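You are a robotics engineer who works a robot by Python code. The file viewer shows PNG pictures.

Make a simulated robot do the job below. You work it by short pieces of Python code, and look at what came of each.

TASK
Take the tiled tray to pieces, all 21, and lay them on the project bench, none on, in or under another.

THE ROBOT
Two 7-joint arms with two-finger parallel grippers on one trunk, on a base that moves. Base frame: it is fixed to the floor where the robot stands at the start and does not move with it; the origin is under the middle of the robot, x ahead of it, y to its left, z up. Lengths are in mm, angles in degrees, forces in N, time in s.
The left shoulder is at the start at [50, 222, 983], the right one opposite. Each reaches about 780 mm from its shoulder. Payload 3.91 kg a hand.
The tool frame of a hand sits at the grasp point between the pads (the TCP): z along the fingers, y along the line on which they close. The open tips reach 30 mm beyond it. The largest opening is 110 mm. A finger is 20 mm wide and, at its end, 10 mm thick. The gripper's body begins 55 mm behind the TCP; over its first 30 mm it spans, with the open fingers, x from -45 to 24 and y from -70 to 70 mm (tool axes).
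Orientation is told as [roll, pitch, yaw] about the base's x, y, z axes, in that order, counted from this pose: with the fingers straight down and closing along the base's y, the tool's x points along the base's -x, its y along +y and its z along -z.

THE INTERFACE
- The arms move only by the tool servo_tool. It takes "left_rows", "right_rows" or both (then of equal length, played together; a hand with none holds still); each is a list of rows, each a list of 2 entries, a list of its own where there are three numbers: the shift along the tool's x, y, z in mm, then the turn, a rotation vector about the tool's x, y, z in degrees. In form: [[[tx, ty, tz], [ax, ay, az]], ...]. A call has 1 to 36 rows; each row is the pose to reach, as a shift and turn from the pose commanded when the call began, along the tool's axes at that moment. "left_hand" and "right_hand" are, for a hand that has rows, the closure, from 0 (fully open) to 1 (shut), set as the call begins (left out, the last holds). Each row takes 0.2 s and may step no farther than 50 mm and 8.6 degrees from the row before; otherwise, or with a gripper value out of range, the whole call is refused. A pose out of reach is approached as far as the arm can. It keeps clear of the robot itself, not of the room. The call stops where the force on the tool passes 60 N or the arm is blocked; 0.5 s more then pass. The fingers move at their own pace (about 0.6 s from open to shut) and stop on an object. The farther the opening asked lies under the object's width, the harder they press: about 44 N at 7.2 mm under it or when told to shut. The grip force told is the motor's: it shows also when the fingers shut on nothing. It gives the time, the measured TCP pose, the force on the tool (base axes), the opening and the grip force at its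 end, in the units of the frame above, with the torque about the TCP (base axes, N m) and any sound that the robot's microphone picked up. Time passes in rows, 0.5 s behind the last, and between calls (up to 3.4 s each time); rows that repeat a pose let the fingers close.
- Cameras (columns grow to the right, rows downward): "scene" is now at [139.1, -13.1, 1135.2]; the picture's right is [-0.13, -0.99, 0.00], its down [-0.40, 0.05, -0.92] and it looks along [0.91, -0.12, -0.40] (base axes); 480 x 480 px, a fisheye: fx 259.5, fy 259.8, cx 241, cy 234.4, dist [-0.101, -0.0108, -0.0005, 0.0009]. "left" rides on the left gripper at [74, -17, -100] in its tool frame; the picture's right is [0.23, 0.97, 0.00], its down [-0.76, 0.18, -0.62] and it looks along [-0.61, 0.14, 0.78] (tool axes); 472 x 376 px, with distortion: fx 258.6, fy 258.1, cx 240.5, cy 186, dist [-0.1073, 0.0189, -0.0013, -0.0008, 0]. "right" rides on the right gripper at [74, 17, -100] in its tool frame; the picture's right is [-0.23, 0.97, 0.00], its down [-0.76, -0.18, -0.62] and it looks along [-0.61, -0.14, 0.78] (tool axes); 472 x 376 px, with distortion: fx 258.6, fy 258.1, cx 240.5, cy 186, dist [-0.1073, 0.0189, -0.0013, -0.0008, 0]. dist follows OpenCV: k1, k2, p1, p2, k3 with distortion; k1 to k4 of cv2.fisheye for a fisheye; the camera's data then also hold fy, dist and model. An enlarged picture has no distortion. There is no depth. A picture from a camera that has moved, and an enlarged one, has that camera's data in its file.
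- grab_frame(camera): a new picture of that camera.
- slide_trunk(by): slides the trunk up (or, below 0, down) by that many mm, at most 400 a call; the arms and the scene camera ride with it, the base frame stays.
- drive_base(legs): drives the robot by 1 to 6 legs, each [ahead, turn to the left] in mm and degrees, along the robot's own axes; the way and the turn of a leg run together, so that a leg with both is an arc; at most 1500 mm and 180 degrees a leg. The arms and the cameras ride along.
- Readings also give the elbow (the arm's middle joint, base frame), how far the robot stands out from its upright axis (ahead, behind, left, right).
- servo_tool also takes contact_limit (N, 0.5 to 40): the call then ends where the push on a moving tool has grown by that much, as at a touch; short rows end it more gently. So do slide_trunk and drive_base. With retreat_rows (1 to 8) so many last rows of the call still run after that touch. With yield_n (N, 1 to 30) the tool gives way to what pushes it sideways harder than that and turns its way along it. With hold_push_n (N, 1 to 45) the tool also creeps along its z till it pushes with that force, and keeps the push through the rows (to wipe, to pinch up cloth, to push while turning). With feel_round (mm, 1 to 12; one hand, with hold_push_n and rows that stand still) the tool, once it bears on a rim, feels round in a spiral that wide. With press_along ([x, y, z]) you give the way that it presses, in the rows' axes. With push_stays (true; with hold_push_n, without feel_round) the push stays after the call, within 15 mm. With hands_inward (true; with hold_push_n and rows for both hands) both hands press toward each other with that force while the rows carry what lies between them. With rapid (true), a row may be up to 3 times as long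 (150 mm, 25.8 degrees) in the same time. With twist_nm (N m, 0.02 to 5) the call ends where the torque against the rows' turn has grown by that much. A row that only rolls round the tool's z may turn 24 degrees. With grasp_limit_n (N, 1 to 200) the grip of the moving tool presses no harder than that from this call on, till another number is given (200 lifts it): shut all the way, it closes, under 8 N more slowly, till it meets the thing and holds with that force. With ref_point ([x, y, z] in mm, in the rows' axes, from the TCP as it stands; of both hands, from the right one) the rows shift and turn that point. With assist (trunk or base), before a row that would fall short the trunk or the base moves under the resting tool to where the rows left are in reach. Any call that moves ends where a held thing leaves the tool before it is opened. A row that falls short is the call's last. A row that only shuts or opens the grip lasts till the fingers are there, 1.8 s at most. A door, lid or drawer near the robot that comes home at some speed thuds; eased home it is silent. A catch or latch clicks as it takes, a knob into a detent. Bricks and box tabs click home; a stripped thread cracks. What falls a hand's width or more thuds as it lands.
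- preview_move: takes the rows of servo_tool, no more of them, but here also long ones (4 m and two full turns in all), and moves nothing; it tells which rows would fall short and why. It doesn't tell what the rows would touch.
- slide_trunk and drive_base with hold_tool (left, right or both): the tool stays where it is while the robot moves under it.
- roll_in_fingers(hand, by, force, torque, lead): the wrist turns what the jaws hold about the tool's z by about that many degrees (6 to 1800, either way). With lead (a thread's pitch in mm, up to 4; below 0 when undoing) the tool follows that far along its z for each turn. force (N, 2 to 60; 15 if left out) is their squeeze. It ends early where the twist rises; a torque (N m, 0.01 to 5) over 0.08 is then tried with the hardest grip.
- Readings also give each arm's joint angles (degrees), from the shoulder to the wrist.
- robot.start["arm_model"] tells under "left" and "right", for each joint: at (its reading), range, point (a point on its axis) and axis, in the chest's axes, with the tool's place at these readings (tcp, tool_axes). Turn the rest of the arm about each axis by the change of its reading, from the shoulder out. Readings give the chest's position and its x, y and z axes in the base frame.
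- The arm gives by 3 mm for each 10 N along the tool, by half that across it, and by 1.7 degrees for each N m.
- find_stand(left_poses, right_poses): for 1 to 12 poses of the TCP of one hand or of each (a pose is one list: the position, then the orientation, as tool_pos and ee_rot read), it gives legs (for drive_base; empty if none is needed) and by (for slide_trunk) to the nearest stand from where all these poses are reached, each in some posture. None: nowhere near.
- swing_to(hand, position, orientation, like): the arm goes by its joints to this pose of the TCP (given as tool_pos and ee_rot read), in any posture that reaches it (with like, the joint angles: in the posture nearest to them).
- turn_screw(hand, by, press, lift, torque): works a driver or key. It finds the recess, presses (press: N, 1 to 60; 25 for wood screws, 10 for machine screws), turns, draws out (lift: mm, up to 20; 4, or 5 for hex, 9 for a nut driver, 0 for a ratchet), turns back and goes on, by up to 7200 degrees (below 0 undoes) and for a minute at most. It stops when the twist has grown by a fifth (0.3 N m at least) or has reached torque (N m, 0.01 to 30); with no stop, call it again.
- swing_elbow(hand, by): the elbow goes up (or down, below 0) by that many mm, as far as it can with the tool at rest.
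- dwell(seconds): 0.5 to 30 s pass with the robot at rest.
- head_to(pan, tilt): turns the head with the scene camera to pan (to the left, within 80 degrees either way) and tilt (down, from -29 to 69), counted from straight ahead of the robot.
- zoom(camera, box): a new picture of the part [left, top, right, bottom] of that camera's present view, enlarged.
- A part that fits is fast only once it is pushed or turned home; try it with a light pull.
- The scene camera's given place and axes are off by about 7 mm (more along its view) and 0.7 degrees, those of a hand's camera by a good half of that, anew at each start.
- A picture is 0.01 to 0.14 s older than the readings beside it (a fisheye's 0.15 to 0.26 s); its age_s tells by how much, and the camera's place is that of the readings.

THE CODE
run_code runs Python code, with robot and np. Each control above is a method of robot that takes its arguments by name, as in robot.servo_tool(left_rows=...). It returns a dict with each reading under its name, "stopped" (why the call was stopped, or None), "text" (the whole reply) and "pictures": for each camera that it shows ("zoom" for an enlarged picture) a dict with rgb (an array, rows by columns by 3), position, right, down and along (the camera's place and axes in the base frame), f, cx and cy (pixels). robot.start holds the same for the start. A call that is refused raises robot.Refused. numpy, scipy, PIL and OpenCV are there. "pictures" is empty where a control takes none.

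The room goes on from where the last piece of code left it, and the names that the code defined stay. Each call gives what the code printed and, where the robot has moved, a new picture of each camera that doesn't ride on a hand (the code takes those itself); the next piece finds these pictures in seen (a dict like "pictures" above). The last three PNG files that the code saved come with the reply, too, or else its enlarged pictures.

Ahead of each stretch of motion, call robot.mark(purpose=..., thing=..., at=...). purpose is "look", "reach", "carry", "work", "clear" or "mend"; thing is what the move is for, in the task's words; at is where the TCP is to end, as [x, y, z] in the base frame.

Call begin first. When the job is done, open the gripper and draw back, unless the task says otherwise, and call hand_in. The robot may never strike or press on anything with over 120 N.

Request:
begin()

```text
The code runs in /workdir/runs/start0.
time: 0.0
left_tool_pos: [477.4, 146.3, 1041.7]
left_ee_rot: [0.0, 0.0, 0.0]
left_ft_force: [0.1, 0.7, 0.0]
left_wrist_torque: [0.05, 0.01, -0.01]
left_opening: 110.0
left_grasp_force: 0.0
left_joint angles: [115.4, 25.8, -81.6, 70.9, -73.3, 115.2, -129.4]
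left_elbow: [300.3, 332.0, 1103.1]
right_tool_pos: [353.8, -194.2, 1074.7]
right_ee_rot: [0.0, 0.0, 0.0]
right_ft_force: [-0.7, -0.1, 0.0]
right_wrist_torque: [0.02, 0.0, 0.01]
right_opening: 109.9
right_grasp_force: 0.0
right_joint angles: [130.4, 43.9, -86.7, 97.7, -54.2, 115.2, -117.1]
right_elbow: [221.5, -411.4, 1130.1]
trunk travel left (down, up): [-225.0, 257.0]
robot x, y, heading: [1.4, -2.2, 0.0]
stands out: [525.0, 293.0, 401.0, 478.0]
chest position: [-0.5, -0.2, 983.0]
chest axes: [[1.0, 0.0, 0.0], [0.0, 1.0, 0.0], [0.0, 0.0, 1.0]]
head pan, tilt: [-7.5, 23.6]
at 0 s; pictures: scene
```

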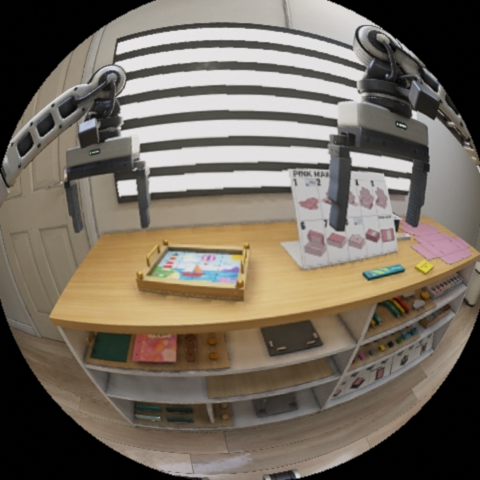

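```python
print(robot.start.keys())
for k,v in robot.start.items():
    if k not in('pictures','text'): print(k,v)
from PIL import Image
z=robot.zoom(camera='scene',box=[125,215,265,315])
print({k:v for k,v in z['pictures']['zoom'].items() if k!='rgb'}, z['pictures']['zoom']['rgb'].shape)
Image.fromarray(z['pictures']['zoom']['rgb']).save('z.png')
l=robot.grab_frame(camera='left'); r=robot.grab_frame(camera='right')
Image.fromarray(l['pictures']['left']['rgb']).save('l.png')
Image.fromarray(r['pictures']['right']['rgb']).save('r.png')
print({k:v for k,v in l['pictures']['left'].items() if k!='rgb'})
```

```text
dict_keys(['stopped', 'text', 'time', 'left_tool_pos', 'left_ee_rot', 'left_ft_force', 'left_wrist_torque', 'left_opening', 'left_grasp_force', 'left_joint angles', 'left_elbow', 'right_tool_pos', 'right_ee_rot', 'right_ft_force', 'right_wrist_torque', 'right_opening', 'right_grasp_force', 'right_joint angles', 'right_elbow', 'trunk travel left (down, up)', 'robot x, y, heading', 'stands out', 'chest position', 'chest axes', 'head pan, tilt', 'pictures', 'arm_model'])
stopped None
time 0.0
left_tool_pos [477.4, 146.3, 1041.7]
left_ee_rot [0.0, 0.0, 0.0]
left_ft_force [0.1, 0.7, 0.0]
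left_wrist_torque [0.05, 0.01, -0.01]
left_opening 110.0
left_grasp_force 0.0
left_joint angles [115.4, 25.8, -81.6, 70.9, -73.3, 115.2, -129.4]
left_elbow [300.3, 332.0, 1103.1]
right_tool_pos [353.8, -194.2, 1074.7]
right_ee_rot [0.0, 0.0, 0.0]
right_ft_force [-0.7, -0.1, 0.0]
right_wrist_torque [0.02, 0.0, 0.01]
right_opening 109.9
right_grasp_force 0.0
right_joint angles [130.4, 43.9, -86.7, 97.7, -54.2, 115.2, -117.1]
right_elbow [221.5, -411.4, 1130.1]
trunk travel left (down, up) [-225.0, 257.0]
robot x, y, heading [1.4, -2.2, 0.0]
stands out [525.0, 293.0, 401.0, 478.0]
chest position [-0.5, -0.2, 983.0]
chest axes [[1.0, 0.0, 0.0], [0.0, 1.0, 0.0], [0.0, 0.0, 1.0]]
head pan, tilt [-7.5, 23.6]
arm_model {'left': {'at': [115.38, 25.77, -81.57, 70.89, -73.27, 115.16, -129.36], 'range': [[-66.0, 170.0], [-23.0, 147.0], [-147.0, 147.0], [2.0, 144.0], [-164.0, 164.0], [-115.0, 115.0], [-172.0, 172.0]], 'point': [[50.0, 157.8, 0.0], [50.0, 222.2, 0.0], [122.6, 261.1, 34.5], [298.6, 333.8, 121.2], [364.8, 283.4, 165.7], [477.2, 146.4, 249.0], [477.3, 146.4, 194.0]], 'axis': [[0.0, -1.0, 0.0], [-0.4287, 0.0, 0.9035], [-0.8136, -0.4348, -0.386], [0.4816, -0.1319, -0.8664], [-0.5741, 0.6994, -0.4256], [0.7728, 0.6347, 0.0006], [-0.0008, 0.0, 1.0]], 'slides': [False, False, False, False, False, False, False], 'tcp': [477.4, 146.4, 59.0], 'tool_axes': [[-1.0, -0.0006, -0.0008], [-0.0006, 1.0, 0.0], [0.0008, 0.0, -1.0]]}, 'right': {'at': [130.39, 43.92, -86.67, 97.71, -54.25, 115.16, -117.08], 'range': [[-66.0, 170.0], [-23.0, 147.0], [-147.0, 147.0], [2.0, 144.0], [-164.0, 164.0], [-115.0, 115.0], [-172.0, 172.0]], 'point': [[50.0, -157.8, 0.0], [50.0, -222.2, 0.0], [99.0, -284.2, 41.7], [223.1, -414.3, 148.8], [273.2, -351.8, 198.6], [353.8, -194.1, 282.0], [353.9, -194.0,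 227.0]], 'axis': [[0.0, -1.0, 0.0], [0.648, 0.0, -0.7617], [0.5486, -0.6936, 0.4668], [-0.6776, -0.0419, 0.7342], [0.4117, 0.8057, 0.4259], [-0.8905, 0.4551, -0.0001], [0.0004, 0.0007, -1.0]], 'slides': [False, False, False, False, False, False, False], 'tcp': [353.9, -193.9, 92.0], 'tool_axes': [[-1.0, -0.0002, -0.0004], [-0.0002, 1.0, 0.0007], [0.0004, 0.0007, -1.0]]}}
{'position': array([ 139.1,  -13.1, 1135.2]), 'right': array([-0.1311, -0.9914,  0.    ]), 'down': array([-0.3964,  0.0524, -0.9166]), 'along': array([ 0.9087, -0.1202, -0.3998]), 'f': 780.7, 'cx': 404.1, 'cy': 131.6, 'age_s': 0.199} (480, 480, 3)
{'position': array([ 403.3,  129.8, 1142.5]), 'right': array([-2.258e-01,  9.742e-01, -2.000e-04]), 'down': array([0.7612, 0.1765, 0.624 ]), 'along': array([ 0.608 ,  0.1408, -0.7814]), 'f': 258.6, 'cx': 240.5, 'cy': 186.0, 'fy': 258.1, 'dist': array([-0.1073,  0.0189, -0.0013, -0.0008,  0.    ]), 'model': 'radial', 'age_s': 0.028}
at 0 s; pictures: z.png, l.png, r.png
```

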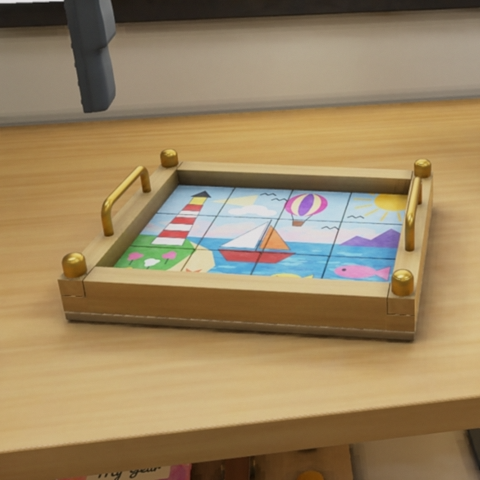

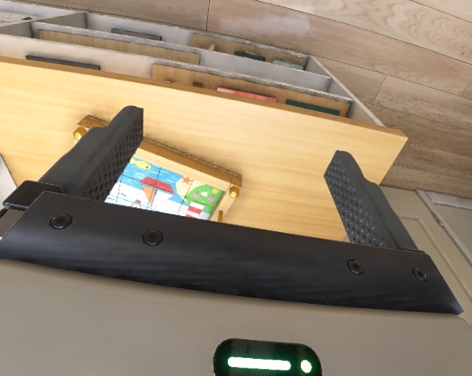

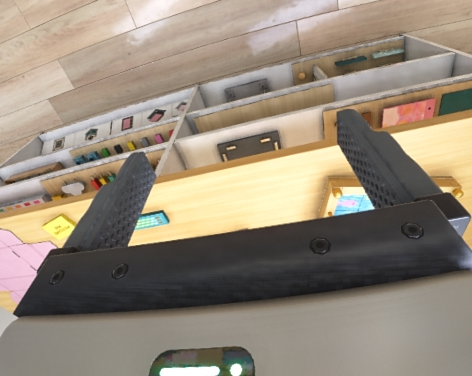

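```python
def zz(cam,box,name):
    z=robot.zoom(camera=cam,box=box); p=z['pictures']['zoom']
    Image.fromarray(p['rgb']).save(name); return p
a=zz('scene',[130,235,195,300],'a.png')
b=zz('scene',[200,235,265,300],'b.png')
c=zz('scene',[275,155,415,295],'c.png')
```

```text
at 0 s; pictures: a.png, b.png, c.png
```

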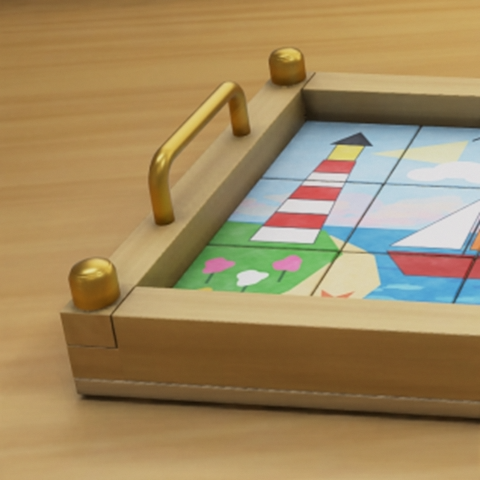

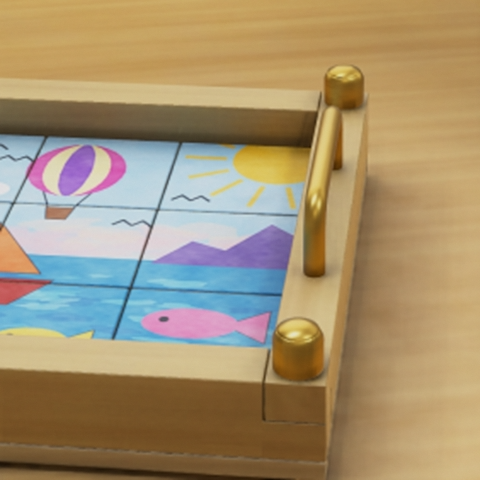

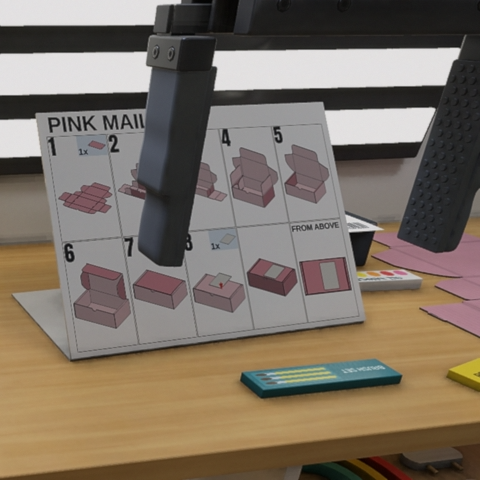

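```python
import cv2
from scipy.spatial.transform import Rotation as Rot
def ray(p,u,v):
    m=p.get('model')
    if m is None:
        x=(u-p['cx'])/p['f']; y=(v-p['cy'])/p.get('fy',p['f'])
    else:
        K=np.array([[p['f'],0,p['cx']],[0,p['fy'],p['cy']],[0,0,1.]])
        pt=np.array([[[u,v]]],float)
        if m=='radial': x,y=cv2.undistortPointsIter(pt,K,np.array(p['dist'],float),None,None,(3,100,1e-9))[0,0]
        else: x,y=cv2.fisheye.undistortPoints(pt,K,np.array(p['dist'],float))[0,0]
    d=x*np.array(p['right'])+y*np.array(p['down'])+np.array(p['along'])
    return np.array(p['position'],float), d/np.linalg.norm(d)
def proj(p,X):
    X=np.atleast_2d(np.array(X,float))-p['position']
    c=np.stack([X@p['right'],X@p['down'],X@p['along']],1)
    m=p.get('model')
    K=np.array([[p['f'],0,p['cx']],[0,p.get('fy',p['f']),p['cy']],[0,0,1.]])
    if m is None: return np.stack([p['f']*c[:,0]/c[:,2]+p['cx'],p.get('fy',p['f'])*c[:,1]/c[:,2]+p['cy']],1)
    if m=='radial': return cv2.projectPoints(c,np.zeros(3),np.zeros(3),K,np.array(p['dist'],float))[0][:,0]
    return cv2.fisheye.projectPoints(c[None],np.zeros(3),np.zeros(3),K,np.array(p['dist'],float))[0][0]
def onz(p,u,v,z):
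    o,d=ray(p,u,v); return o+d*(z-o[2])/d[2]
def tri(obs):
    A=np.zeros((3,3));bb=np.zeros(3)
    for p,u,v in obs:
        o,d=ray(p,u,v); M=np.eye(3)-np.outer(d,d); A+=M; bb+=M@o
    X=np.linalg.solve(A,bb)
    return X,[float(np.linalg.norm(np.cross(X-ray(p,u,v)[0],ray(p,u,v)[1]))) for p,u,v in obs]
np.set_printoptions(precision=1,suppress=True,linewidth=160)
lz=zz('left',[65,85,255,235],'a.png')
rz=zz('right',[310,130,470,240],'b.png')
print(robot.start['pictures']['scene'].get('model'))
print(lz['rgb'].shape,rz['rgb'].shape)
```

```text
fisheye
(376, 472, 3) (376, 472, 3)
at 0 s; pictures: a.png, b.png
```

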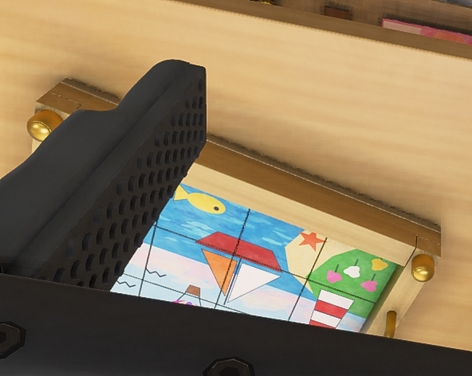

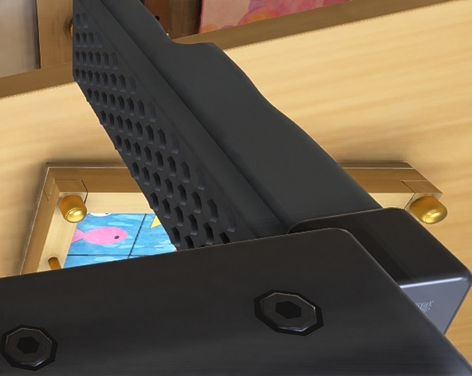

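```python
print('NL',tri([(a,94,281),(lz,423,267),(rz,429,210)]))
print('NR',tri([(b,298,347),(lz,42,126),(rz,73,209)]))
for s in ([(a,94,281),(lz,423,267)],[(lz,423,267),(rz,429,210)],[(b,298,347),(lz,42,126)],[(lz,42,126),(rz,73,209)]): print(tri(s))
# top outer corners
print('NL top corner',tri([(a,61,314),(lz,441,256),(rz,443,193)]))
print('NR top corner',tri([(b,326,386),(lz,35,102),(rz,53,180)]))
print('NL bot corner',tri([(a,79,397),(lz,440,226),(rz,409,163)]))
print('NR bot corner',tri([(b,325,479),(lz,66,78),(rz,47,163)]))
```

```text
NL (array([685.3, 180.4, 801. ]), [7.210050935592346, 3.6202777149034637, 4.906039177153221])
NR (array([625.8, -71.4, 801.6]), [5.338845768655943, 1.5165468141546092, 4.373619684499147])
(array([697.4, 182.5, 787.8]), [4.053099160346942, 4.0530991603468784])
(array([683.9, 182.9, 804.4]), [2.1267601451929226, 2.126760145193067])
(array([632.5, -76.3, 792.6]), [1.3061489314554948, 1.3061489314558261])
(array([624.8, -68.4, 805.1]), [1.1718600158374772, 1.1718600158373078])
NL top corner (array([678.5, 192.6, 792.4]), [7.840322861873402, 3.544365295565048, 5.477484326544168])
NR top corner (array([614.5, -79.9, 788.8]), [4.325111218553598, 3.2078940609871434, 4.34292469808029])
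NL bot corner (array([677.4, 192. , 755.9]), [8.535543399574031, 3.2228333174372827, 6.388941643148981])
NR bot corner (array([615.8, -78. , 755.3]), [6.25941063542717, 2.49761169951734, 5.0146352057701495])
at 0 s; pictures: none, as the robot has not moved
```

```python
S=robot.grab_frame(camera='scene')['pictures']['scene']
def topview(p,z,x0,x1,y0,y1,s=1.0,grid=50):
    xs=np.arange(x1,x0,-1/s); ys=np.arange(y1,y0,-1/s)
    XX,YY=np.meshgrid(xs,ys,indexing='ij')
    P=np.stack([XX.ravel(),YY.ravel(),np.full(XX.size,z)],1)
    uv=proj(p,P).astype(np.float32)
    im=cv2.remap(p['rgb'],uv[:,0].reshape(XX.shape),uv[:,1].reshape(XX.shape),cv2.INTER_CUBIC)
    if grid:
        for x in np.arange(np.ceil(x0/grid)*grid,x1,grid):
            r=int((x1-x)*s); ov=im.copy(); cv2.line(ov,(0,r),(im.shape[1],r),(0,0,255),1); im=cv2.addWeighted(ov,.3,im,.7,0); cv2.putText(im,str(int(x)),(2,r-2),0,.35,(0,0,255),1)
        for y in np.arange(np.ceil(y0/grid)*grid,y1,grid):
            c=int((y1-y)*s); ov=im.copy(); cv2.line(ov,(c,0),(c,im.shape[0]),(0,0,255),1); im=cv2.addWeighted(ov,.3,im,.7,0); cv2.putText(im,str(int(y)),(c+2,10),0,.35,(0,0,255),1)
    return im
Image.fromarray(topview(S,755,300,1250,-900,600,0.8,100)).save('a.png')
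b2=zz('scene',[40,170,300,430],'b.png')
c2=zz('scene',[240,150,480,390],'c.png')
```

```text
at 0 s; pictures: a.png, b.png, c.png
```

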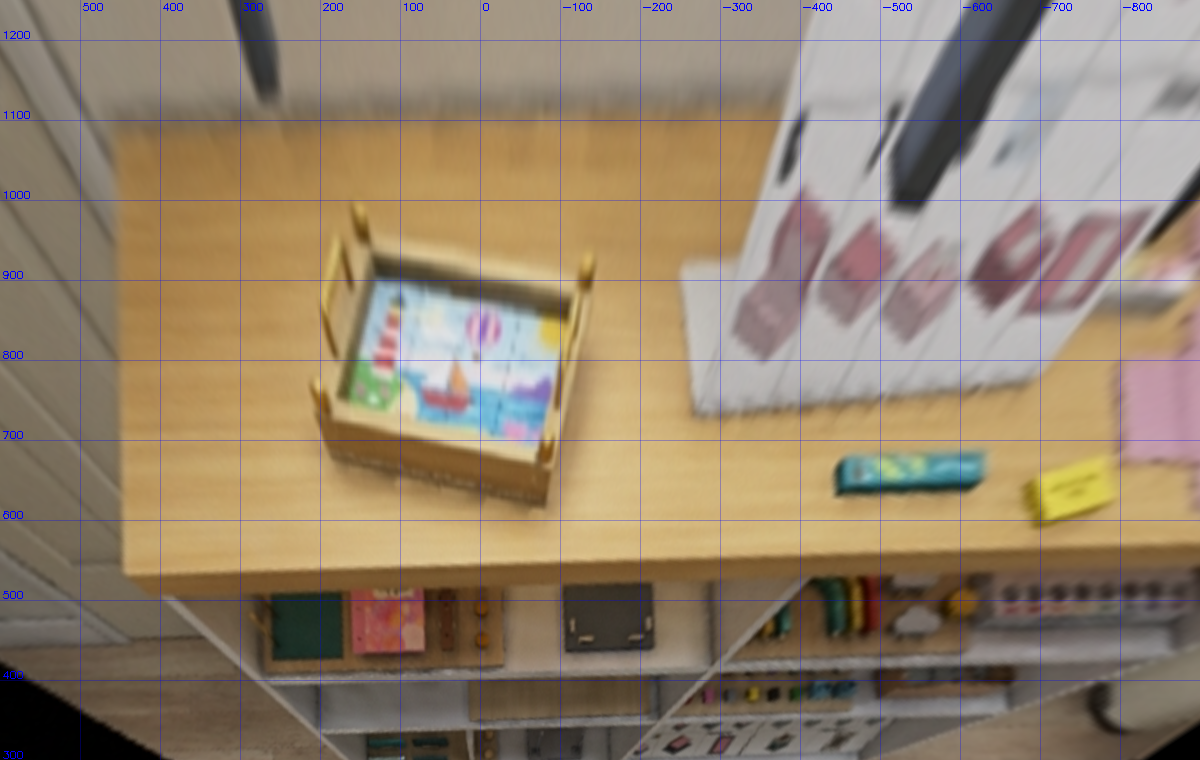

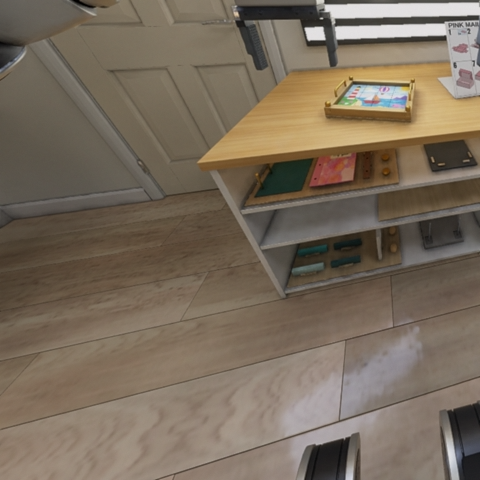

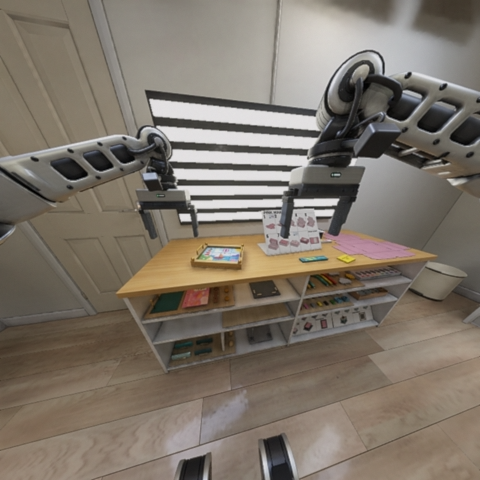

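```python
for nm,p,u,v in [('NL',a,94,281),('NR',b,298,347)]:
    pass
a=zz('scene',[130,235,195,300],'a.png'); b=zz('scene',[200,235,265,300],'b.png')
for nm,p,u,v in [('NL',a,94,281),('NR',b,298,347),('FL',a,287,65),('FR',b,344,87)]:
    print(nm,onz(p,u,v,801))
S0=S; a0,b0,lz0,rz0=a,b,lz,rz
robot.mark(purpose='look',thing='tiled tray and project bench',at=[477,146,1042])
r=robot.head_to(pan=0,tilt=45)
print(r['text'])
```

```text
NL [679.2 172.2 801. ]
NR [622.1 -75.8 801. ]
FL [865.2 126.7 801. ]
FR [ 808.  -119.6  801. ]
time: 1.2
left_tool_pos: [477.4, 146.3, 1041.7]
left_ee_rot: [0.0, 0.0, 0.0]
left_ft_force: [-0.2, 0.4, -0.3]
left_wrist_torque: [0.0, -0.01, -0.03]
left_opening: 110.0
left_grasp_force: 0.2
left_joint angles: [115.4, 25.8, -81.6, 70.9, -73.3, 115.2, -129.4]
left_elbow: [300.3, 332.0, 1103.1]
right_tool_pos: [353.8, -194.2, 1074.7]
right_ee_rot: [0.0, 0.0, 0.0]
right_ft_force: [-0.7, -0.6, 0.5]
right_wrist_torque: [0.01, 0.01, 0.0]
right_opening: 109.9
right_grasp_force: 0.0
right_joint angles: [130.4, 43.9, -86.7, 97.7, -54.3, 115.2, -117.1]
right_elbow: [221.5, -411.4, 1130.1]
trunk travel left (down, up): [-225.0, 257.0]
robot x, y, heading: [1.4, -2.2, 0.0]
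stands out: [525.0, 293.0, 401.0, 478.0]
chest position: [-0.5, -0.2, 983.0]
chest axes: [[1.0, 0.0, 0.0], [0.0, 1.0, 0.0], [0.0, 0.0, 1.0]]
head pan, tilt: [-0.1, 45.0]
at 1 s; pictures: scene, a.png, b.png
```

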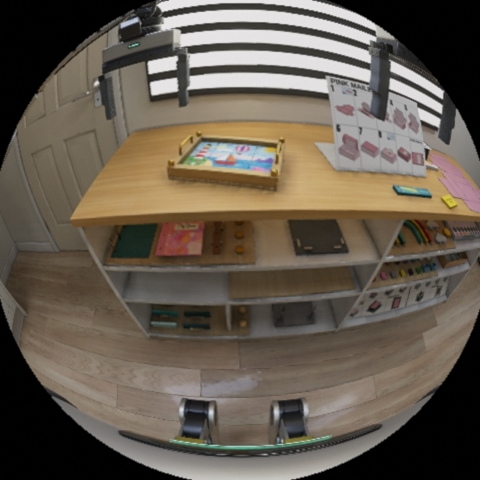

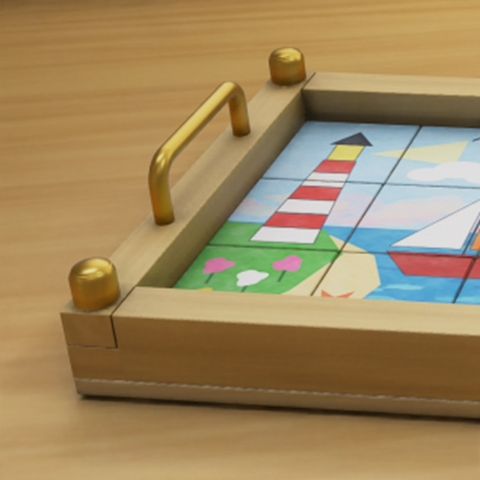

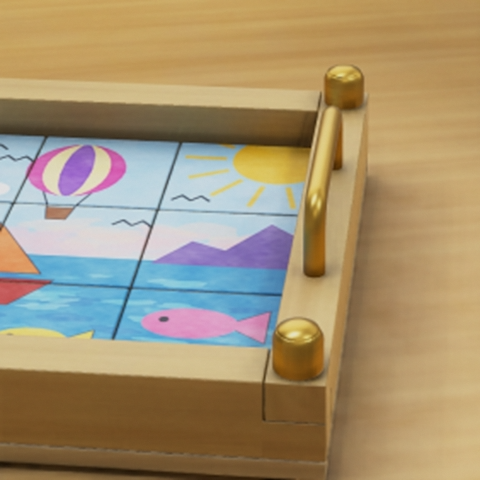

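```python
S1=seen['scene']; print({k:v for k,v in S1.items() if k!='rgb'})
for nm,u,v,z in [('bench foot L',150,336,0),('bench foot mid',240,337,0),('bench foot R',336,329,0),('caster L',198,399,50),('caster R',290,399,50),('caster L z100',198,399,100),('edge',240,211,755),('edgeL',70,219,755),('chest',240,444,1000)]:
    print(nm,onz(S1,u,v,z))
p=zz('scene',[150,350,340,480],'a.png')
print(robot.find_stand(left_poses=[[[868,131,810],[0,0,-13]],[[684,178,810],[0,0,-13]],[[868,131,880],[0,0,-13]],[[620,380,785],[0,0,0]],[[850,380,785],[0,0,0]]],right_poses=[[[812,-116,810],[0,0,-13]],[[625,-72,810],[0,0,-13]],[[600,-300,785],[0,0,0]]])) if False else None
try:
    r=robot.find_stand(left_poses=[[868,131,810,0,0,-13],[684,178,810,0,0,-13],[868,131,880,0,0,-13],[620,380,785,0,0,0],[850,380,785,0,0,0]],right_poses=[[812,-116,810,0,0,-13],[625,-72,810,0,0,-13],[600,-300,785,0,0,0]])
    print(r)
except Exception as e: print(e)
```

```text
{'position': array([ 127.1,   -0.1, 1099.7]), 'right': array([-0., -1.,  0.]), 'down': array([-0.7,  0. , -0.7]), 'along': array([ 0.7, -0. , -0.7]), 'f': 259.5, 'cx': 241.0, 'cy': 234.4, 'fy': 259.8, 'dist': array([-0.1, -0. , -0. ,  0. ]), 'model': 'fisheye', 'age_s': 0.184}
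bench foot L [545.7 430.9   0. ]
bench foot mid [570.3   4.    0. ]
bench foot R [ 580.3 -459.1    0. ]
caster L [244.5 172.1  50. ]
caster R [ 241.2 -197.2   50. ]
caster L z100 [238.9 163.9 100. ]
edge [539.7   1.6 755. ]
edgeL [527.7 439.3 755. ]
chest [ 117.4    0.3 1000. ]
{'stopped': None, 'text': 'legs: None\nby: None', 'legs': None, 'by': None, 'pictures': {}}
at 1 s; pictures: scene, a.png
```

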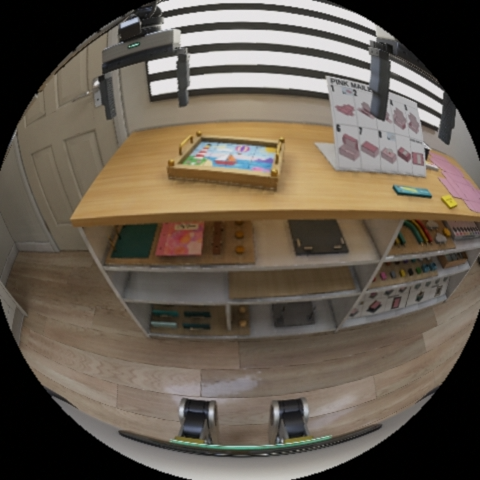

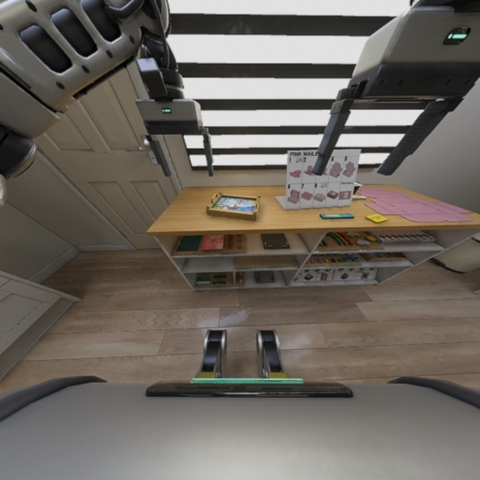

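```python
AM=robot.start['arm_model']
R0=np.diag([-1.,1,-1])
def rpy2R(rpy): return Rot.from_euler('xyz',rpy,degrees=True).as_matrix()@R0
def R2rpy(R): return Rot.from_matrix(R@R0.T).as_euler('xyz',degrees=True)
def fk(h,q,full=False):
    m=AM[h]; R=np.eye(3); t=np.zeros(3); pts=[]; axs=[]
    for i in range(7):
        ax=np.array(m['axis'][i]); ax=ax/np.linalg.norm(ax); p=np.array(m['point'][i])
        pts.append(R@p+t); axs.append(R@ax)
        Ri=Rot.from_rotvec(ax*np.radians(q[i]-m['at'][i])).as_matrix()
        t=R@(p-Ri@p)+t; R=R@Ri
    T=R@np.array(m['tcp'])+t; RR=R@np.array(m['tool_axes']).T
    return (T,RR,np.array(pts),np.array(axs)) if full else (T,RR)
def ik(h,P,R,q0,it=80):
    q=np.array(q0,float); lo,hi=np.array(AM[h]['range']).T; lo=lo+2;hi=hi-2
    for k in range(it):
        T,RR,pts,axs=fk(h,q,True)
        e=np.r_[(P-T)/200,Rot.from_matrix(R@RR.T).as_rotvec()]
        if np.linalg.norm(e)<2e-3: break
        J=np.r_[np.cross(axs,T-pts).T/200,axs.T]
        act=np.ones(7)
        for _ in range(3):
            Ja=J*act; dq=np.degrees(Ja.T@np.linalg.solve(Ja@Ja.T+.003*np.eye(6),e))
            bad=((q<=lo+1e-6)&(dq<0))|((q>=hi-1e-6)&(dq>0))
            if not bad.any(): break
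            act[bad]=0
        s=np.abs(dq).max(); 
        if s>15: dq*=15/s
        q=np.clip(q+dq,lo,hi)
    return q,np.linalg.norm(e)*200
for nm,kw in [('FL',dict(left_poses=[[868,131,810,0,0,-13]])),('FL+NL',dict(left_poses=[[868,131,810,0,0,-13],[684,178,810,0,0,-13]])),('FR',dict(right_poses=[[812,-116,810,0,0,-13]])),
   ('all4',dict(left_poses=[[868,131,810,0,0,-13],[684,178,810,0,0,-13]],right_poses=[[812,-116,810,0,0,-13],[625,-72,810,0,0,-13]]))]:
    print(nm,robot.find_stand(**kw)['text'])
for dx in (220,250,270):
  for dz in (0,60,-60):
    ch=np.array([dx,0,983+dz])
    out=[]
    for h,P in [('left',[868,131,810]),('left',[868,131,860]),('left',[684,178,810]),('left',[600,380,785]),('left',[600,100,785]),('right',[812,-116,810]),('right',[625,-72,810]),('right',[600,-300,785])]:
        q,e=ik(h,np.array(P)-ch,rpy2R([0,0,-13]),AM[h]['at']); out.append(round(e,1))
    print(dx,dz,out)
```

```text
FL legs: [[225.0, 0.0], [0.0, -60.0]]
by: 0.0
FL+NL legs: [[225.0, 0.0], [0.0, -30.0]]
by: 0.0
FR legs: [[225.0, 0.0], [0.0, 30.0]]
by: 0.0
all4 legs: None
by: None
220 0 [np.float64(18.6), np.float64(21.1), np.float64(0.0), np.float64(0.0), np.float64(0.0), np.float64(0.0), np.float64(0.2), np.float64(0.0)]
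220 60 [np.float64(19.4), np.float64(18.5), np.float64(0.2), np.float64(0.1), np.float64(0.1), np.float64(0.1), np.float64(0.0), np.float64(0.2)]
220 -60 [np.float64(21.9), np.float64(27.7), np.float64(0.0), np.float64(0.0), np.float64(0.0), np.float64(0.4), np.float64(0.0), np.float64(0.1)]
250 0 [np.float64(0.1), np.float64(0.3), np.float64(0.2), np.float64(0.1), np.float64(0.2), np.float64(0.0), np.float64(0.3), np.float64(0.0)]
250 60 [np.float64(0.0), np.float64(0.2), np.float64(0.0), np.float64(0.0), np.float64(0.0), np.float64(0.3), np.float64(0.0), np.float64(0.0)]
250 -60 [np.float64(1.1), np.float64(7.0), np.float64(0.0), np.float64(0.0), np.float64(0.0), np.float64(0.0), np.float64(0.0), np.float64(0.1)]
270 0 [np.float64(0.1), np.float64(0.1), np.float64(0.0), np.float64(0.2), np.float64(0.0), np.float64(0.3), np.float64(0.4), np.float64(0.1)]
270 60 [np.float64(0.3), np.float64(0.2), np.float64(0.0), np.float64(0.0), np.float64(0.0), np.float64(0.1), np.float64(0.1), np.float64(0.0)]
270 -60 [np.float64(0.1), np.float64(0.2), np.float64(0.1), np.float64(0.0), np.float64(0.1), np.float64(0.1), np.float64(0.0), np.float64(0.1)]
at 1 s; pictures: scene
```

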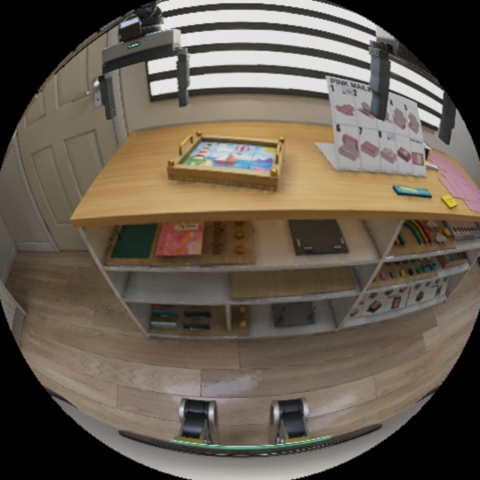

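```python
p1=zz('scene',[170,385,230,445],'a.png')
p2=zz('scene',[170,300,310,440],'b.png')
p3=zz('scene',[160,115,300,215],'c.png')
```

```text
at 1 s; pictures: a.png, b.png, c.png
```

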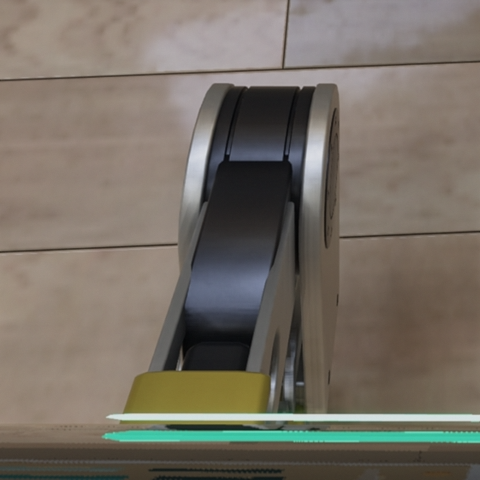

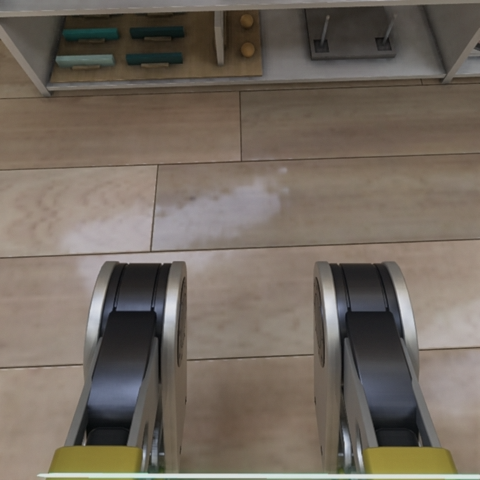

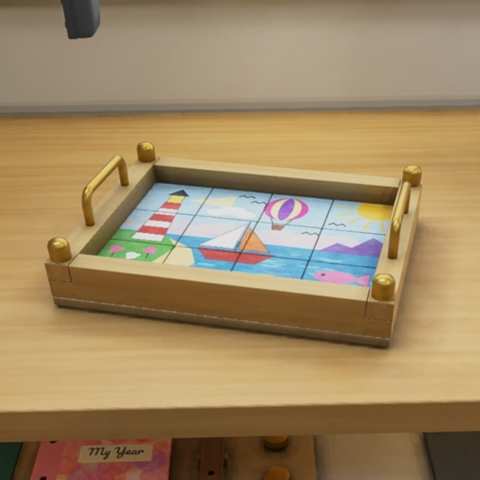

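```python
for dz in (0,50,100):
    ch=np.array([280,0,983+dz]); print('dz',dz)
    for h,P,yaw in [('left',[868,131,810],-13),('left',[868,131,880],-13),('left',[684,178,810],-13),('left',[600,380,785],0),('left',[850,380,785],0),('left',[590,100,785],77),('left',[845,5,800],77),('right',[812,-116,810],-13),('right',[625,-72,810],-13),('right',[600,-300,785],-90),('right',[650,50,800],-103)]:
        q0=np.array(AM[h]['at']); q0[6]+= (yaw if h=='left' else -yaw)
        q,e=ik(h,np.array(P)-ch,rpy2R([0,0,yaw]),q0); print(h,P,yaw,round(e,1),q)
```

```text
dz 0
left [868, 131, 810] -13 0.0 [  92.2   15.4  -91.    51.   -88.1   91.  -157.5]
left [868, 131, 880] -13 0.4 [  98.8   13.8  -89.    47.5  -85.8   98.  -159. ]
left [684, 178, 810] -13 0.0 [  93.1   48.   -90.4  112.9  -87.3   90.9 -128.2]
left [600, 380, 785] 0 0.2 [  89.7   90.5  -91.4  123.5  -91.    88.6 -147. ]
left [850, 380, 785] 0 0.6 [  89.3   42.7  -90.3   52.6  -90.    89.  -170. ]
left [590, 100, 785] 77 0.0 [ 92.4  37.6 -94.2 129.2 -90.3  86.7 -11.4]
left [845, 5, 800] 77 0.3 [ 91.7  -1.5 -92.3  43.6 -87.1  89.6 -58. ]
right [812, -116, 810] -13 0.2 [  98.5   23.  -100.8   73.3  -80.4   85.2 -117.8]
right [625, -72, 810] -13 0.3 [ 106.4   29.9 -103.7  119.2  -80.1   78.5  -80.4]
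right [600, -300, 785] -90 0.1 [ 102.1   79.3 -104.8  130.6  -90.2   86.3  -38.9]
right [650, 50, 800] -103 0.0 [ 104.8    5.2 -104.1   96.5  -76.4   76.1   10.8]
dz 50
left [868, 131, 810] -13 0.1 [  87.5   15.2  -92.3   50.6  -90.    86.2 -157.6]
left [868, 131, 880] -13 0.0 [  94.1   15.2  -90.4   50.4  -87.4   93.  -157.7]
left [684, 178, 810] -13 0.0 [  87.9   47.9  -93.9  112.6  -93.4   85.5 -128.1]
left [600, 380, 785] 0 0.0 [  83.7   89.3  -95.8  122.2  -96.6   79.8 -146.5]
left [850, 380, 785] 0 1.9 [  84.5   42.1  -91.9   51.7  -90.    82.9 -170. ]
left [590, 100, 785] 77 0.0 [ 86.4  37.1 -99.2 127.9 -99.3  82.8 -11.3]
left [845, 5, 800] 77 0.1 [ 86.8  -2.  -94.   42.4 -89.3  85.  -58.5]
right [812, -116, 810] -13 0.0 [  93.7   22.6 -102.8   73.   -83.3   80.2 -117.6]
right [625, -72, 810] -13 0.1 [ 100.5   28.9 -107.8  118.8  -87.9   74.5  -78.8]
right [600, -300, 785] -90 0.0 [  95.9   78.  -109.6  129.3  -97.9   78.6  -38.1]
right [650, 50, 800] -103 0.3 [  99.2    4.2 -107.7   95.9  -82.2   72.3   12. ]
dz 100
left [868, 131, 810] -13 0.1 [  82.7   13.9  -93.6   47.6  -91.7   81.2 -158.9]
left [868, 131, 880] -13 0.1 [  89.4   15.4  -91.8   51.   -89.2   88.1 -157.4]
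left [684, 178, 810] -13 0.1 [  82.7   46.9  -97.2  110.6  -99.2   80.1 -128.1]
left [600, 380, 785] 0 0.0 [  77.9   86.6 -100.   119.2 -101.9   71.2 -145.4]
left [850, 380, 785] 0 5.1 [  79.8   40.5  -93.6   49.4  -90.    76.6 -170. ]
left [590, 100, 785] 77 0.2 [  80.4   36.1 -103.7  124.8 -107.7   78.9  -11.6]
left [845, 5, 800] 77 0.0 [ 81.7  -3.9 -95.5  38.1 -91.3  80.4 -60.5]
right [812, -116, 810] -13 0.3 [  88.7   21.6 -104.7   70.9  -86.1   75.3 -118. ]
right [625, -72, 810] -13 0.3 [  94.4   27.5 -111.7  116.8  -95.5   70.7  -77.5]
right [600, -300, 785] -90 0.3 [  89.8   75.3 -113.9  126.2 -104.8   70.8  -36.6]
right [650, 50, 800] -103 0.0 [  93.3    2.9 -111.2   93.6  -87.8   68.9   12.6]
at 1 s; pictures: none, as the robot has not moved
```

```python
robot.mark(purpose='reach',thing='tiled tray',at=[757,146,1042])
r=robot.drive_base(legs=[[280,0]])
print(r['text'])
last=r
L1=robot.grab_frame(camera='left')['pictures']['left']; R1=robot.grab_frame(camera='right')['pictures']['right']
Image.fromarray(L1['rgb']).save('l.png'); Image.fromarray(R1['rgb']).save('r.png')
```

```text
time: 7.7
left_tool_pos: [741.1, 146.3, 1041.7]
left_ee_rot: [0.0, 0.0, 0.0]
left_ft_force: [-0.2, 0.2, -0.1]
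left_wrist_torque: [0.01, -0.01, -0.03]
left_opening: 110.0
left_grasp_force: 0.3
left_joint angles: [115.4, 25.8, -81.6, 70.9, -73.3, 115.2, -129.4]
left_elbow: [560.1, 333.1, 1102.6]
right_tool_pos: [617.2, -192.3, 1076.5]
right_ee_rot: [0.0, 0.0, 0.0]
right_ft_force: [-0.1, -0.2, -1.0]
right_wrist_torque: [-0.02, 0.01, 0.0]
right_opening: 109.9
right_grasp_force: 0.1
right_joint angles: [130.4, 43.9, -86.7, 97.7, -54.2, 115.2, -117.1]
right_elbow: [484.5, -413.8, 1131.6]
trunk travel left (down, up): [-225.0, 257.0]
robot x, y, heading: [264.9, 0.9, -0.1]
stands out: [525.0, 293.0, 401.0, 478.0]
chest position: [263.2, 0.0, 983.5]
chest axes: [[1.0, 0.0, 0.0], [0.0, 1.0, 0.0], [0.0, 0.0, 1.0]]
head pan, tilt: [-0.1, 45.0]
stops so far: 1
stopped in leg 1: the robot was blocked (the scanner: something stands in the base's way); the commanded pose is now the measured one
at 8 s; pictures: scene, l.png, r.png
```

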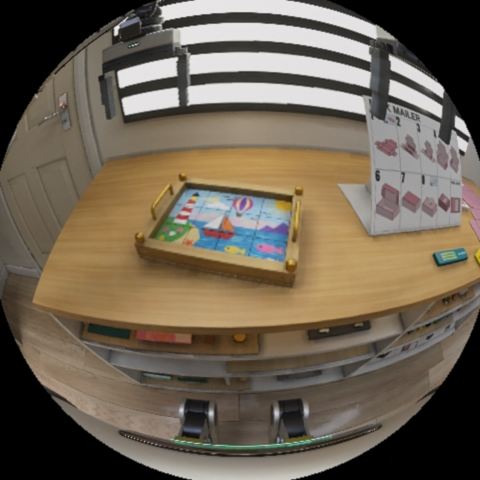

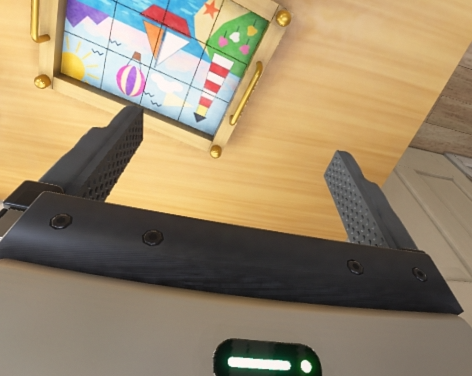

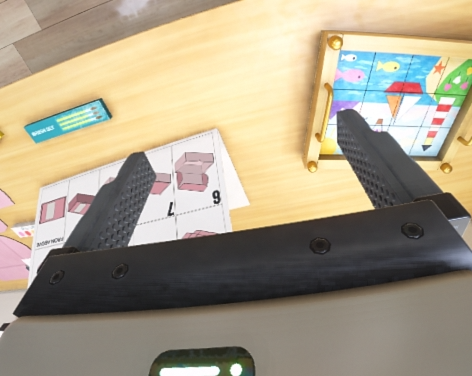

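```python
def save2(p,name,s=2):
    Image.fromarray(cv2.resize(p['rgb'],None,fx=s,fy=s,interpolation=cv2.INTER_CUBIC)).save(name)
def zz(cam,box,name=None,s=2):
    z=robot.zoom(camera=cam,box=[float(x) for x in box]); p=z['pictures']['zoom']; p['cam']=cam
    p['tool']=None if cam=='scene' else (np.array(last[cam+'_tool_pos']),rpy2R(last[cam+'_ee_rot']))
    if name: save2(p,name,s)
    return p
s2=zz('scene',[128,135,312,319],'a.png')
l2=zz('left',[20,0,300,170],'b.png')
r2=zz('right',[295,20,472,185],'c.png')
```

```text
at 8 s; pictures: a.png, b.png, c.png
```

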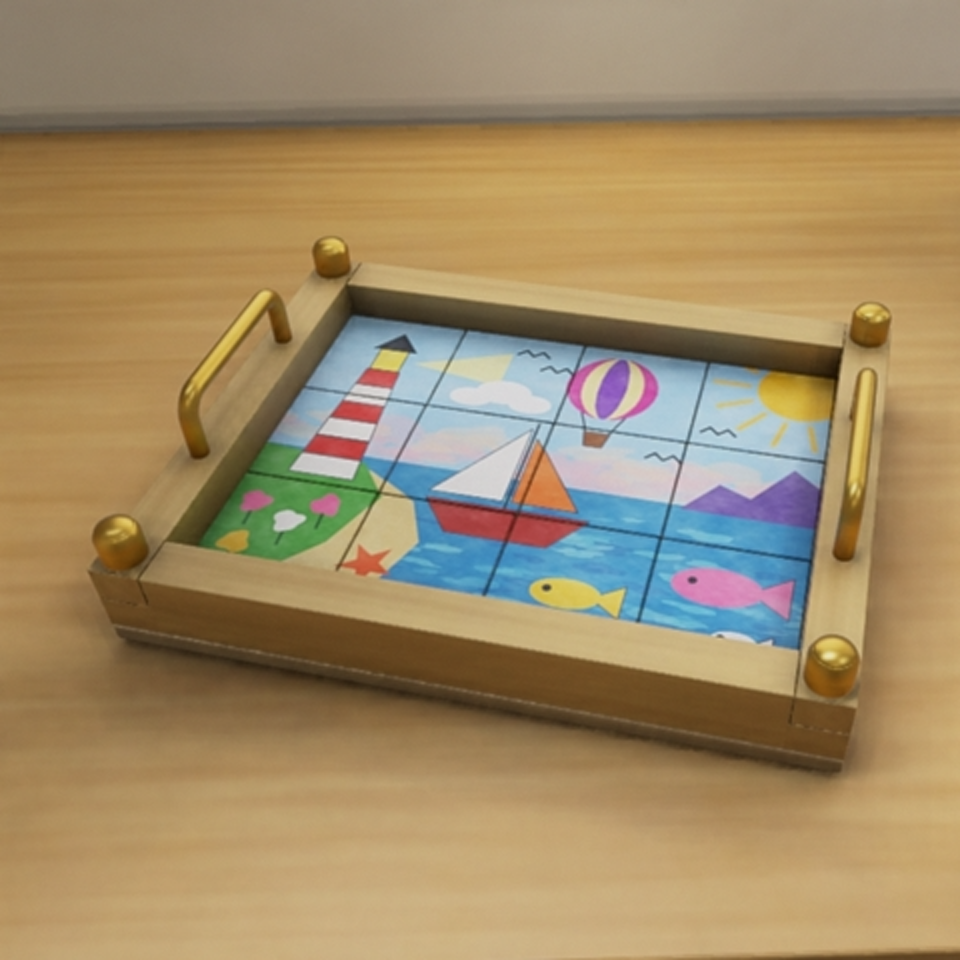

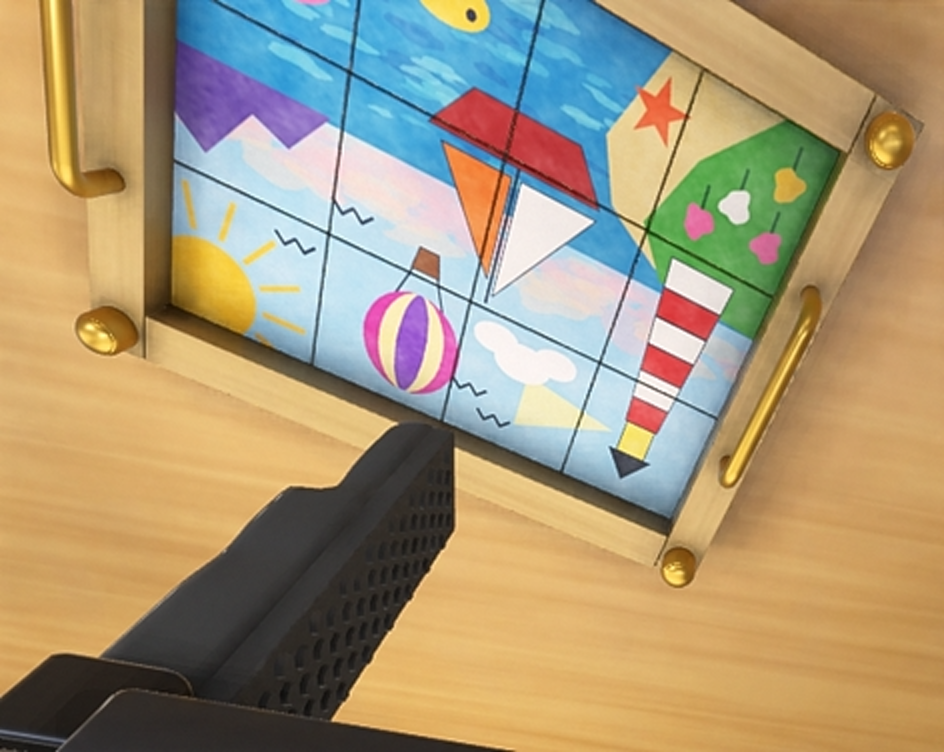

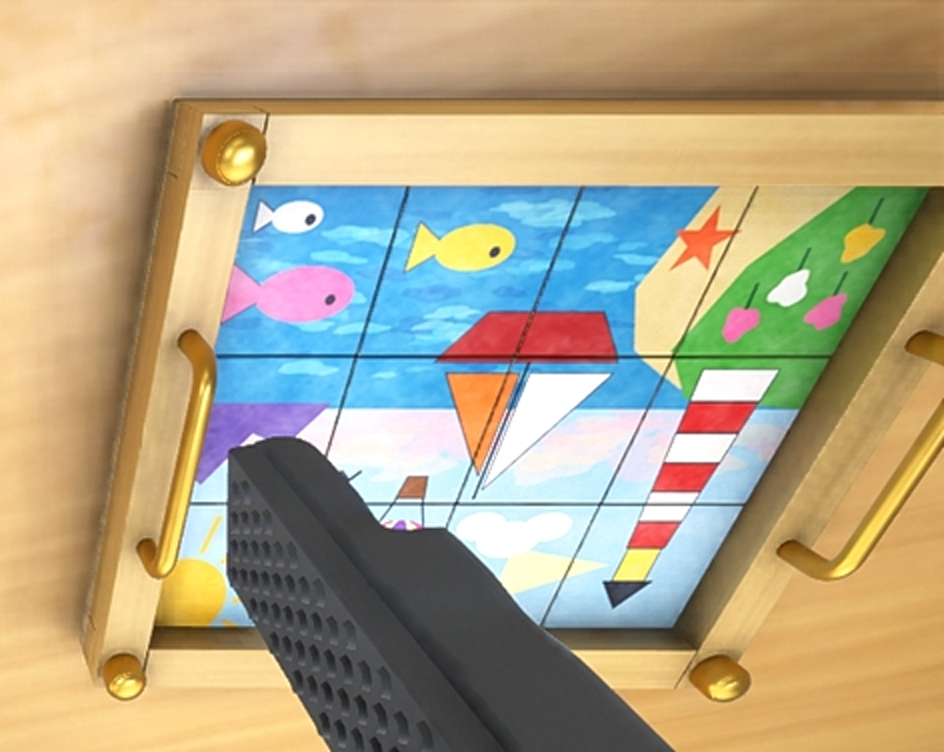

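```python
from scipy.optimize import least_squares
from scipy.ndimage import map_coordinates, gaussian_filter
CAL={'scene':np.zeros(6),'left':np.zeros(6),'right':np.zeros(6)}
def cor(p,cal=None):
    c=(cal or CAL)[p['cam']]; Rt=np.eye(3) if p['tool'] is None else p['tool'][1]
    D=Rt@Rot.from_rotvec(np.radians(c[3:])).as_matrix()@Rt.T
    q=dict(p); q['position']=p['position']+Rt@c[:3]
    for k in('right','down','along'): q[k]=D@p[k]
    return q
def refine_cross(p,uv,d1,d2,L=22,w=3):
    g=gaussian_filter(p['rgb'].astype(float).max(2),0.5); uv=np.array(uv,float)
    for it in range(2):
        lines=[]
        for d in(d1,d2):
            d=np.array(d,float); d/=np.linalg.norm(d); n=np.array([-d[1],d[0]]); pts=[]
            for s in np.r_[np.arange(-L,-3,1.),np.arange(4,L,1.)]:
                o=np.arange(-w,w+.01,.25); P=uv+s*d+o[:,None]*n
                f=lambda P: map_coordinates(g,[P[:,1],P[:,0]],order=3,mode='nearest',prefilter=False)
                v=f(P)-np.minimum(f(P+2*n),f(P-2*n)); k=v.argmin()
                if v[k]<-8 and 0<k<len(o)-1: pts.append((s,o[k]))
            pts=np.array(pts)
            if len(pts)<8: return uv
            f=least_squares(lambda c:c[0]+c[1]*pts[:,0]-pts[:,1],[np.median(pts[:,1]),0],loss='cauchy',f_scale=.3).x
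            lines.append((uv+f[0]*n,d+f[1]*n))
        t=np.linalg.solve(np.c_[lines[0][1],-lines[1][1]],lines[1][0]-lines[0][0]); uv=lines[0][0]+t[0]*lines[0][1]
        d1,d2=lines[0][1],lines[1][1]
    return uv
h2=lambda u,v:((u-.5)/2,(v-.5)/2)
OBS=[]
def addgrid(p,G):
    for (i,j),uv in G.items():
        nb1=[k for k in G if k[1]==j and k!=(i,j)][0]; nb2=[k for k in G if k[0]==i and k!=(i,j)]
        d1=np.subtract(G[nb1],uv); d2=np.subtract(G[nb2[0]],uv) if nb2 else np.subtract(G[(0,-j)],G[(0,j)])
        r=refine_cross(p,h2(*uv),d1,d2); print((i,j),r-h2(*uv),end=' ')
        OBS.append((p,('G',i,j),r,.5))
    print()
addgrid(s2,{(1,-.5):(380,493),(0,-.5):(517,514),(-1,-.5):(662,537),(1,.5):(427,405),(0,.5):(555,424),(-1,.5):(688,442)})
addgrid(l2,{(1,-.5):(645,229),(0,-.5):(505,158),(-1,-.5):(349,72),(1,.5):(602,362),(0,.5):(472,302),(-1,.5):(330,235)})
addgrid(r2,{(1,-.5):(675,356),(0,-.5):(519,356),(-1,-.5):(359,356),(1,.5):(604,505),(0,.5):(459,504)})
for p,D in[(s2,{(1,-1):(120,541),(-1,-1):(832,665),(1,1):(331,256),(-1,1):(870,324)}),(l2,{(1,-1):(889,140),(1,1):(678,567),(-1,1):(106,331)}),(r2,{(-1,-1):(234,153),(-1,1):(124,677),(1,1):(720,679)})]:
    for k,uv in D.items(): OBS.append((p,('N',)+k,np.array(h2(*uv)),1.))
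# inner top corners of the frame
for p,D in[(s2,{(1,-1):(165,542),(-1,-1):(799,651),(1,1):(347,285),(-1,1):(842,347)}),(l2,{(1,-1):(846,151),(1,1):(668,536),(-1,1):(146,317)}),(r2,{(-1,-1):(253,186),(-1,1):(148,649),(1,1):(697,651)})]:
    for k,uv in D.items(): OBS.append((p,('I',)+k,np.array(h2(*uv)),1.))
TP=dict(cx=745,cy=28,yaw=-13,p=58,zt=768,A=128,B=96,zn=800,Ai=118,Bi=88,zr=790)
def tray(s,t,z,T=None):
    T=T or TP; a=np.radians(T['yaw'])
    return np.array([T['cx']+t*np.cos(a)-s*np.sin(a),T['cy']+t*np.sin(a)+s*np.cos(a),z])
def feat(k,T):
    if k[0]=='G': return tray(k[1]*T['p'],k[2]*T['p'],T['zt'],T)
    if k[0]=='N': return tray(k[1]*T['A'],k[2]*T['B'],T['zn'],T)
    if k[0]=='I': return tray(k[1]*T['Ai'],k[2]*T['Bi'],T['zr'],T)
def BA(show=True):
    global TP,CAL
    keys=list(TP); 
    def un(x): return dict(zip(keys,x)),{c:x[len(keys)+6*i:len(keys)+6*i+6] for i,c in enumerate(('scene','left','right'))}
    def res(x):
        T,C=un(x); o=[]; cc={}
        for p,k,uv,sg in OBS:
            if id(p) not in cc: cc[id(p)]=cor(p,C)
            o+=list((proj(cc[id(p)],feat(k,T))[0]-uv)/sg)
        o+=list(C['scene']/[4,4,4,.45,.45,.45])
        for c in('left','right'): o+=list(C[c]/[2.3,2.3,2.3,.25,.25,.25])
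        return np.array(o)
    x0=np.r_[[TP[k] for k in keys],CAL['scene'],CAL['left'],CAL['right']]
    s=least_squares(res,x0,loss='soft_l1',f_scale=2); TP,CAL=un(s.x)
    sd=np.sqrt(np.diag(np.linalg.inv(s.jac.T@s.jac)))
    if show:
        print({k:(round(float(v),2),round(float(e),2)) for (k,v),e in zip(TP.items(),sd)})
        for c in CAL: print(c,np.round(CAL[c],2).tolist())
        print('rms',np.sqrt(np.mean(s.fun**2)),'max',np.abs(s.fun).max())
    return s
s=BA()
```

```text
(1, -0.5) [-0.9 -0.5] (0, -0.5) [-0.1 -0.6] (-1, -0.5) [-0.7  0. ] (1, 0.5) [-0.6 -0.3] (0, 0.5) [-0.5 -0.6] (-1, 0.5) [-0.7  0.2] 
(1, -0.5) [0.6 0.6] (0, -0.5) [-0.1 -0.3] (-1, -0.5) [0.1 0.1] (1, 0.5) [-1.3  0.3] (0, 0.5) [-0.9 -0.4] (-1, 0.5) [-0.8 -0.7] 
(1, -0.5) [-0.8  0.2] (0, -0.5) [-2.5  1. ] (-1, -0.5) [-1.3  0. ] (1, 0.5) [-1.9 -0.5] (0, 0.5) [-1.9 -0.2] 
{'cx': (748.41, 2.65), 'cy': (34.08, 1.99), 'yaw': (-12.89, 0.18), 'p': (58.55, 0.61), 'zt': (780.81, 4.28), 'A': (127.83, 1.32), 'B': (98.58, 1.08), 'zn': (804.86, 4.05), 'Ai': (117.14, 1.22), 'Bi': (88.72, 0.98), 'zr': (797.43, 4.13)}
scene [-2.39, 4.42, 1.46, 0.22, -0.53, 0.15]
left [-0.84, -1.47, 0.34, 0.15, -0.01, 0.11]
right [0.07, 0.12, 0.14, 0.22, 0.02, -0.18]
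rms 0.47524926810516754 max 1.9854079443275054
at 8 s; pictures: none, as the robot has not moved
```

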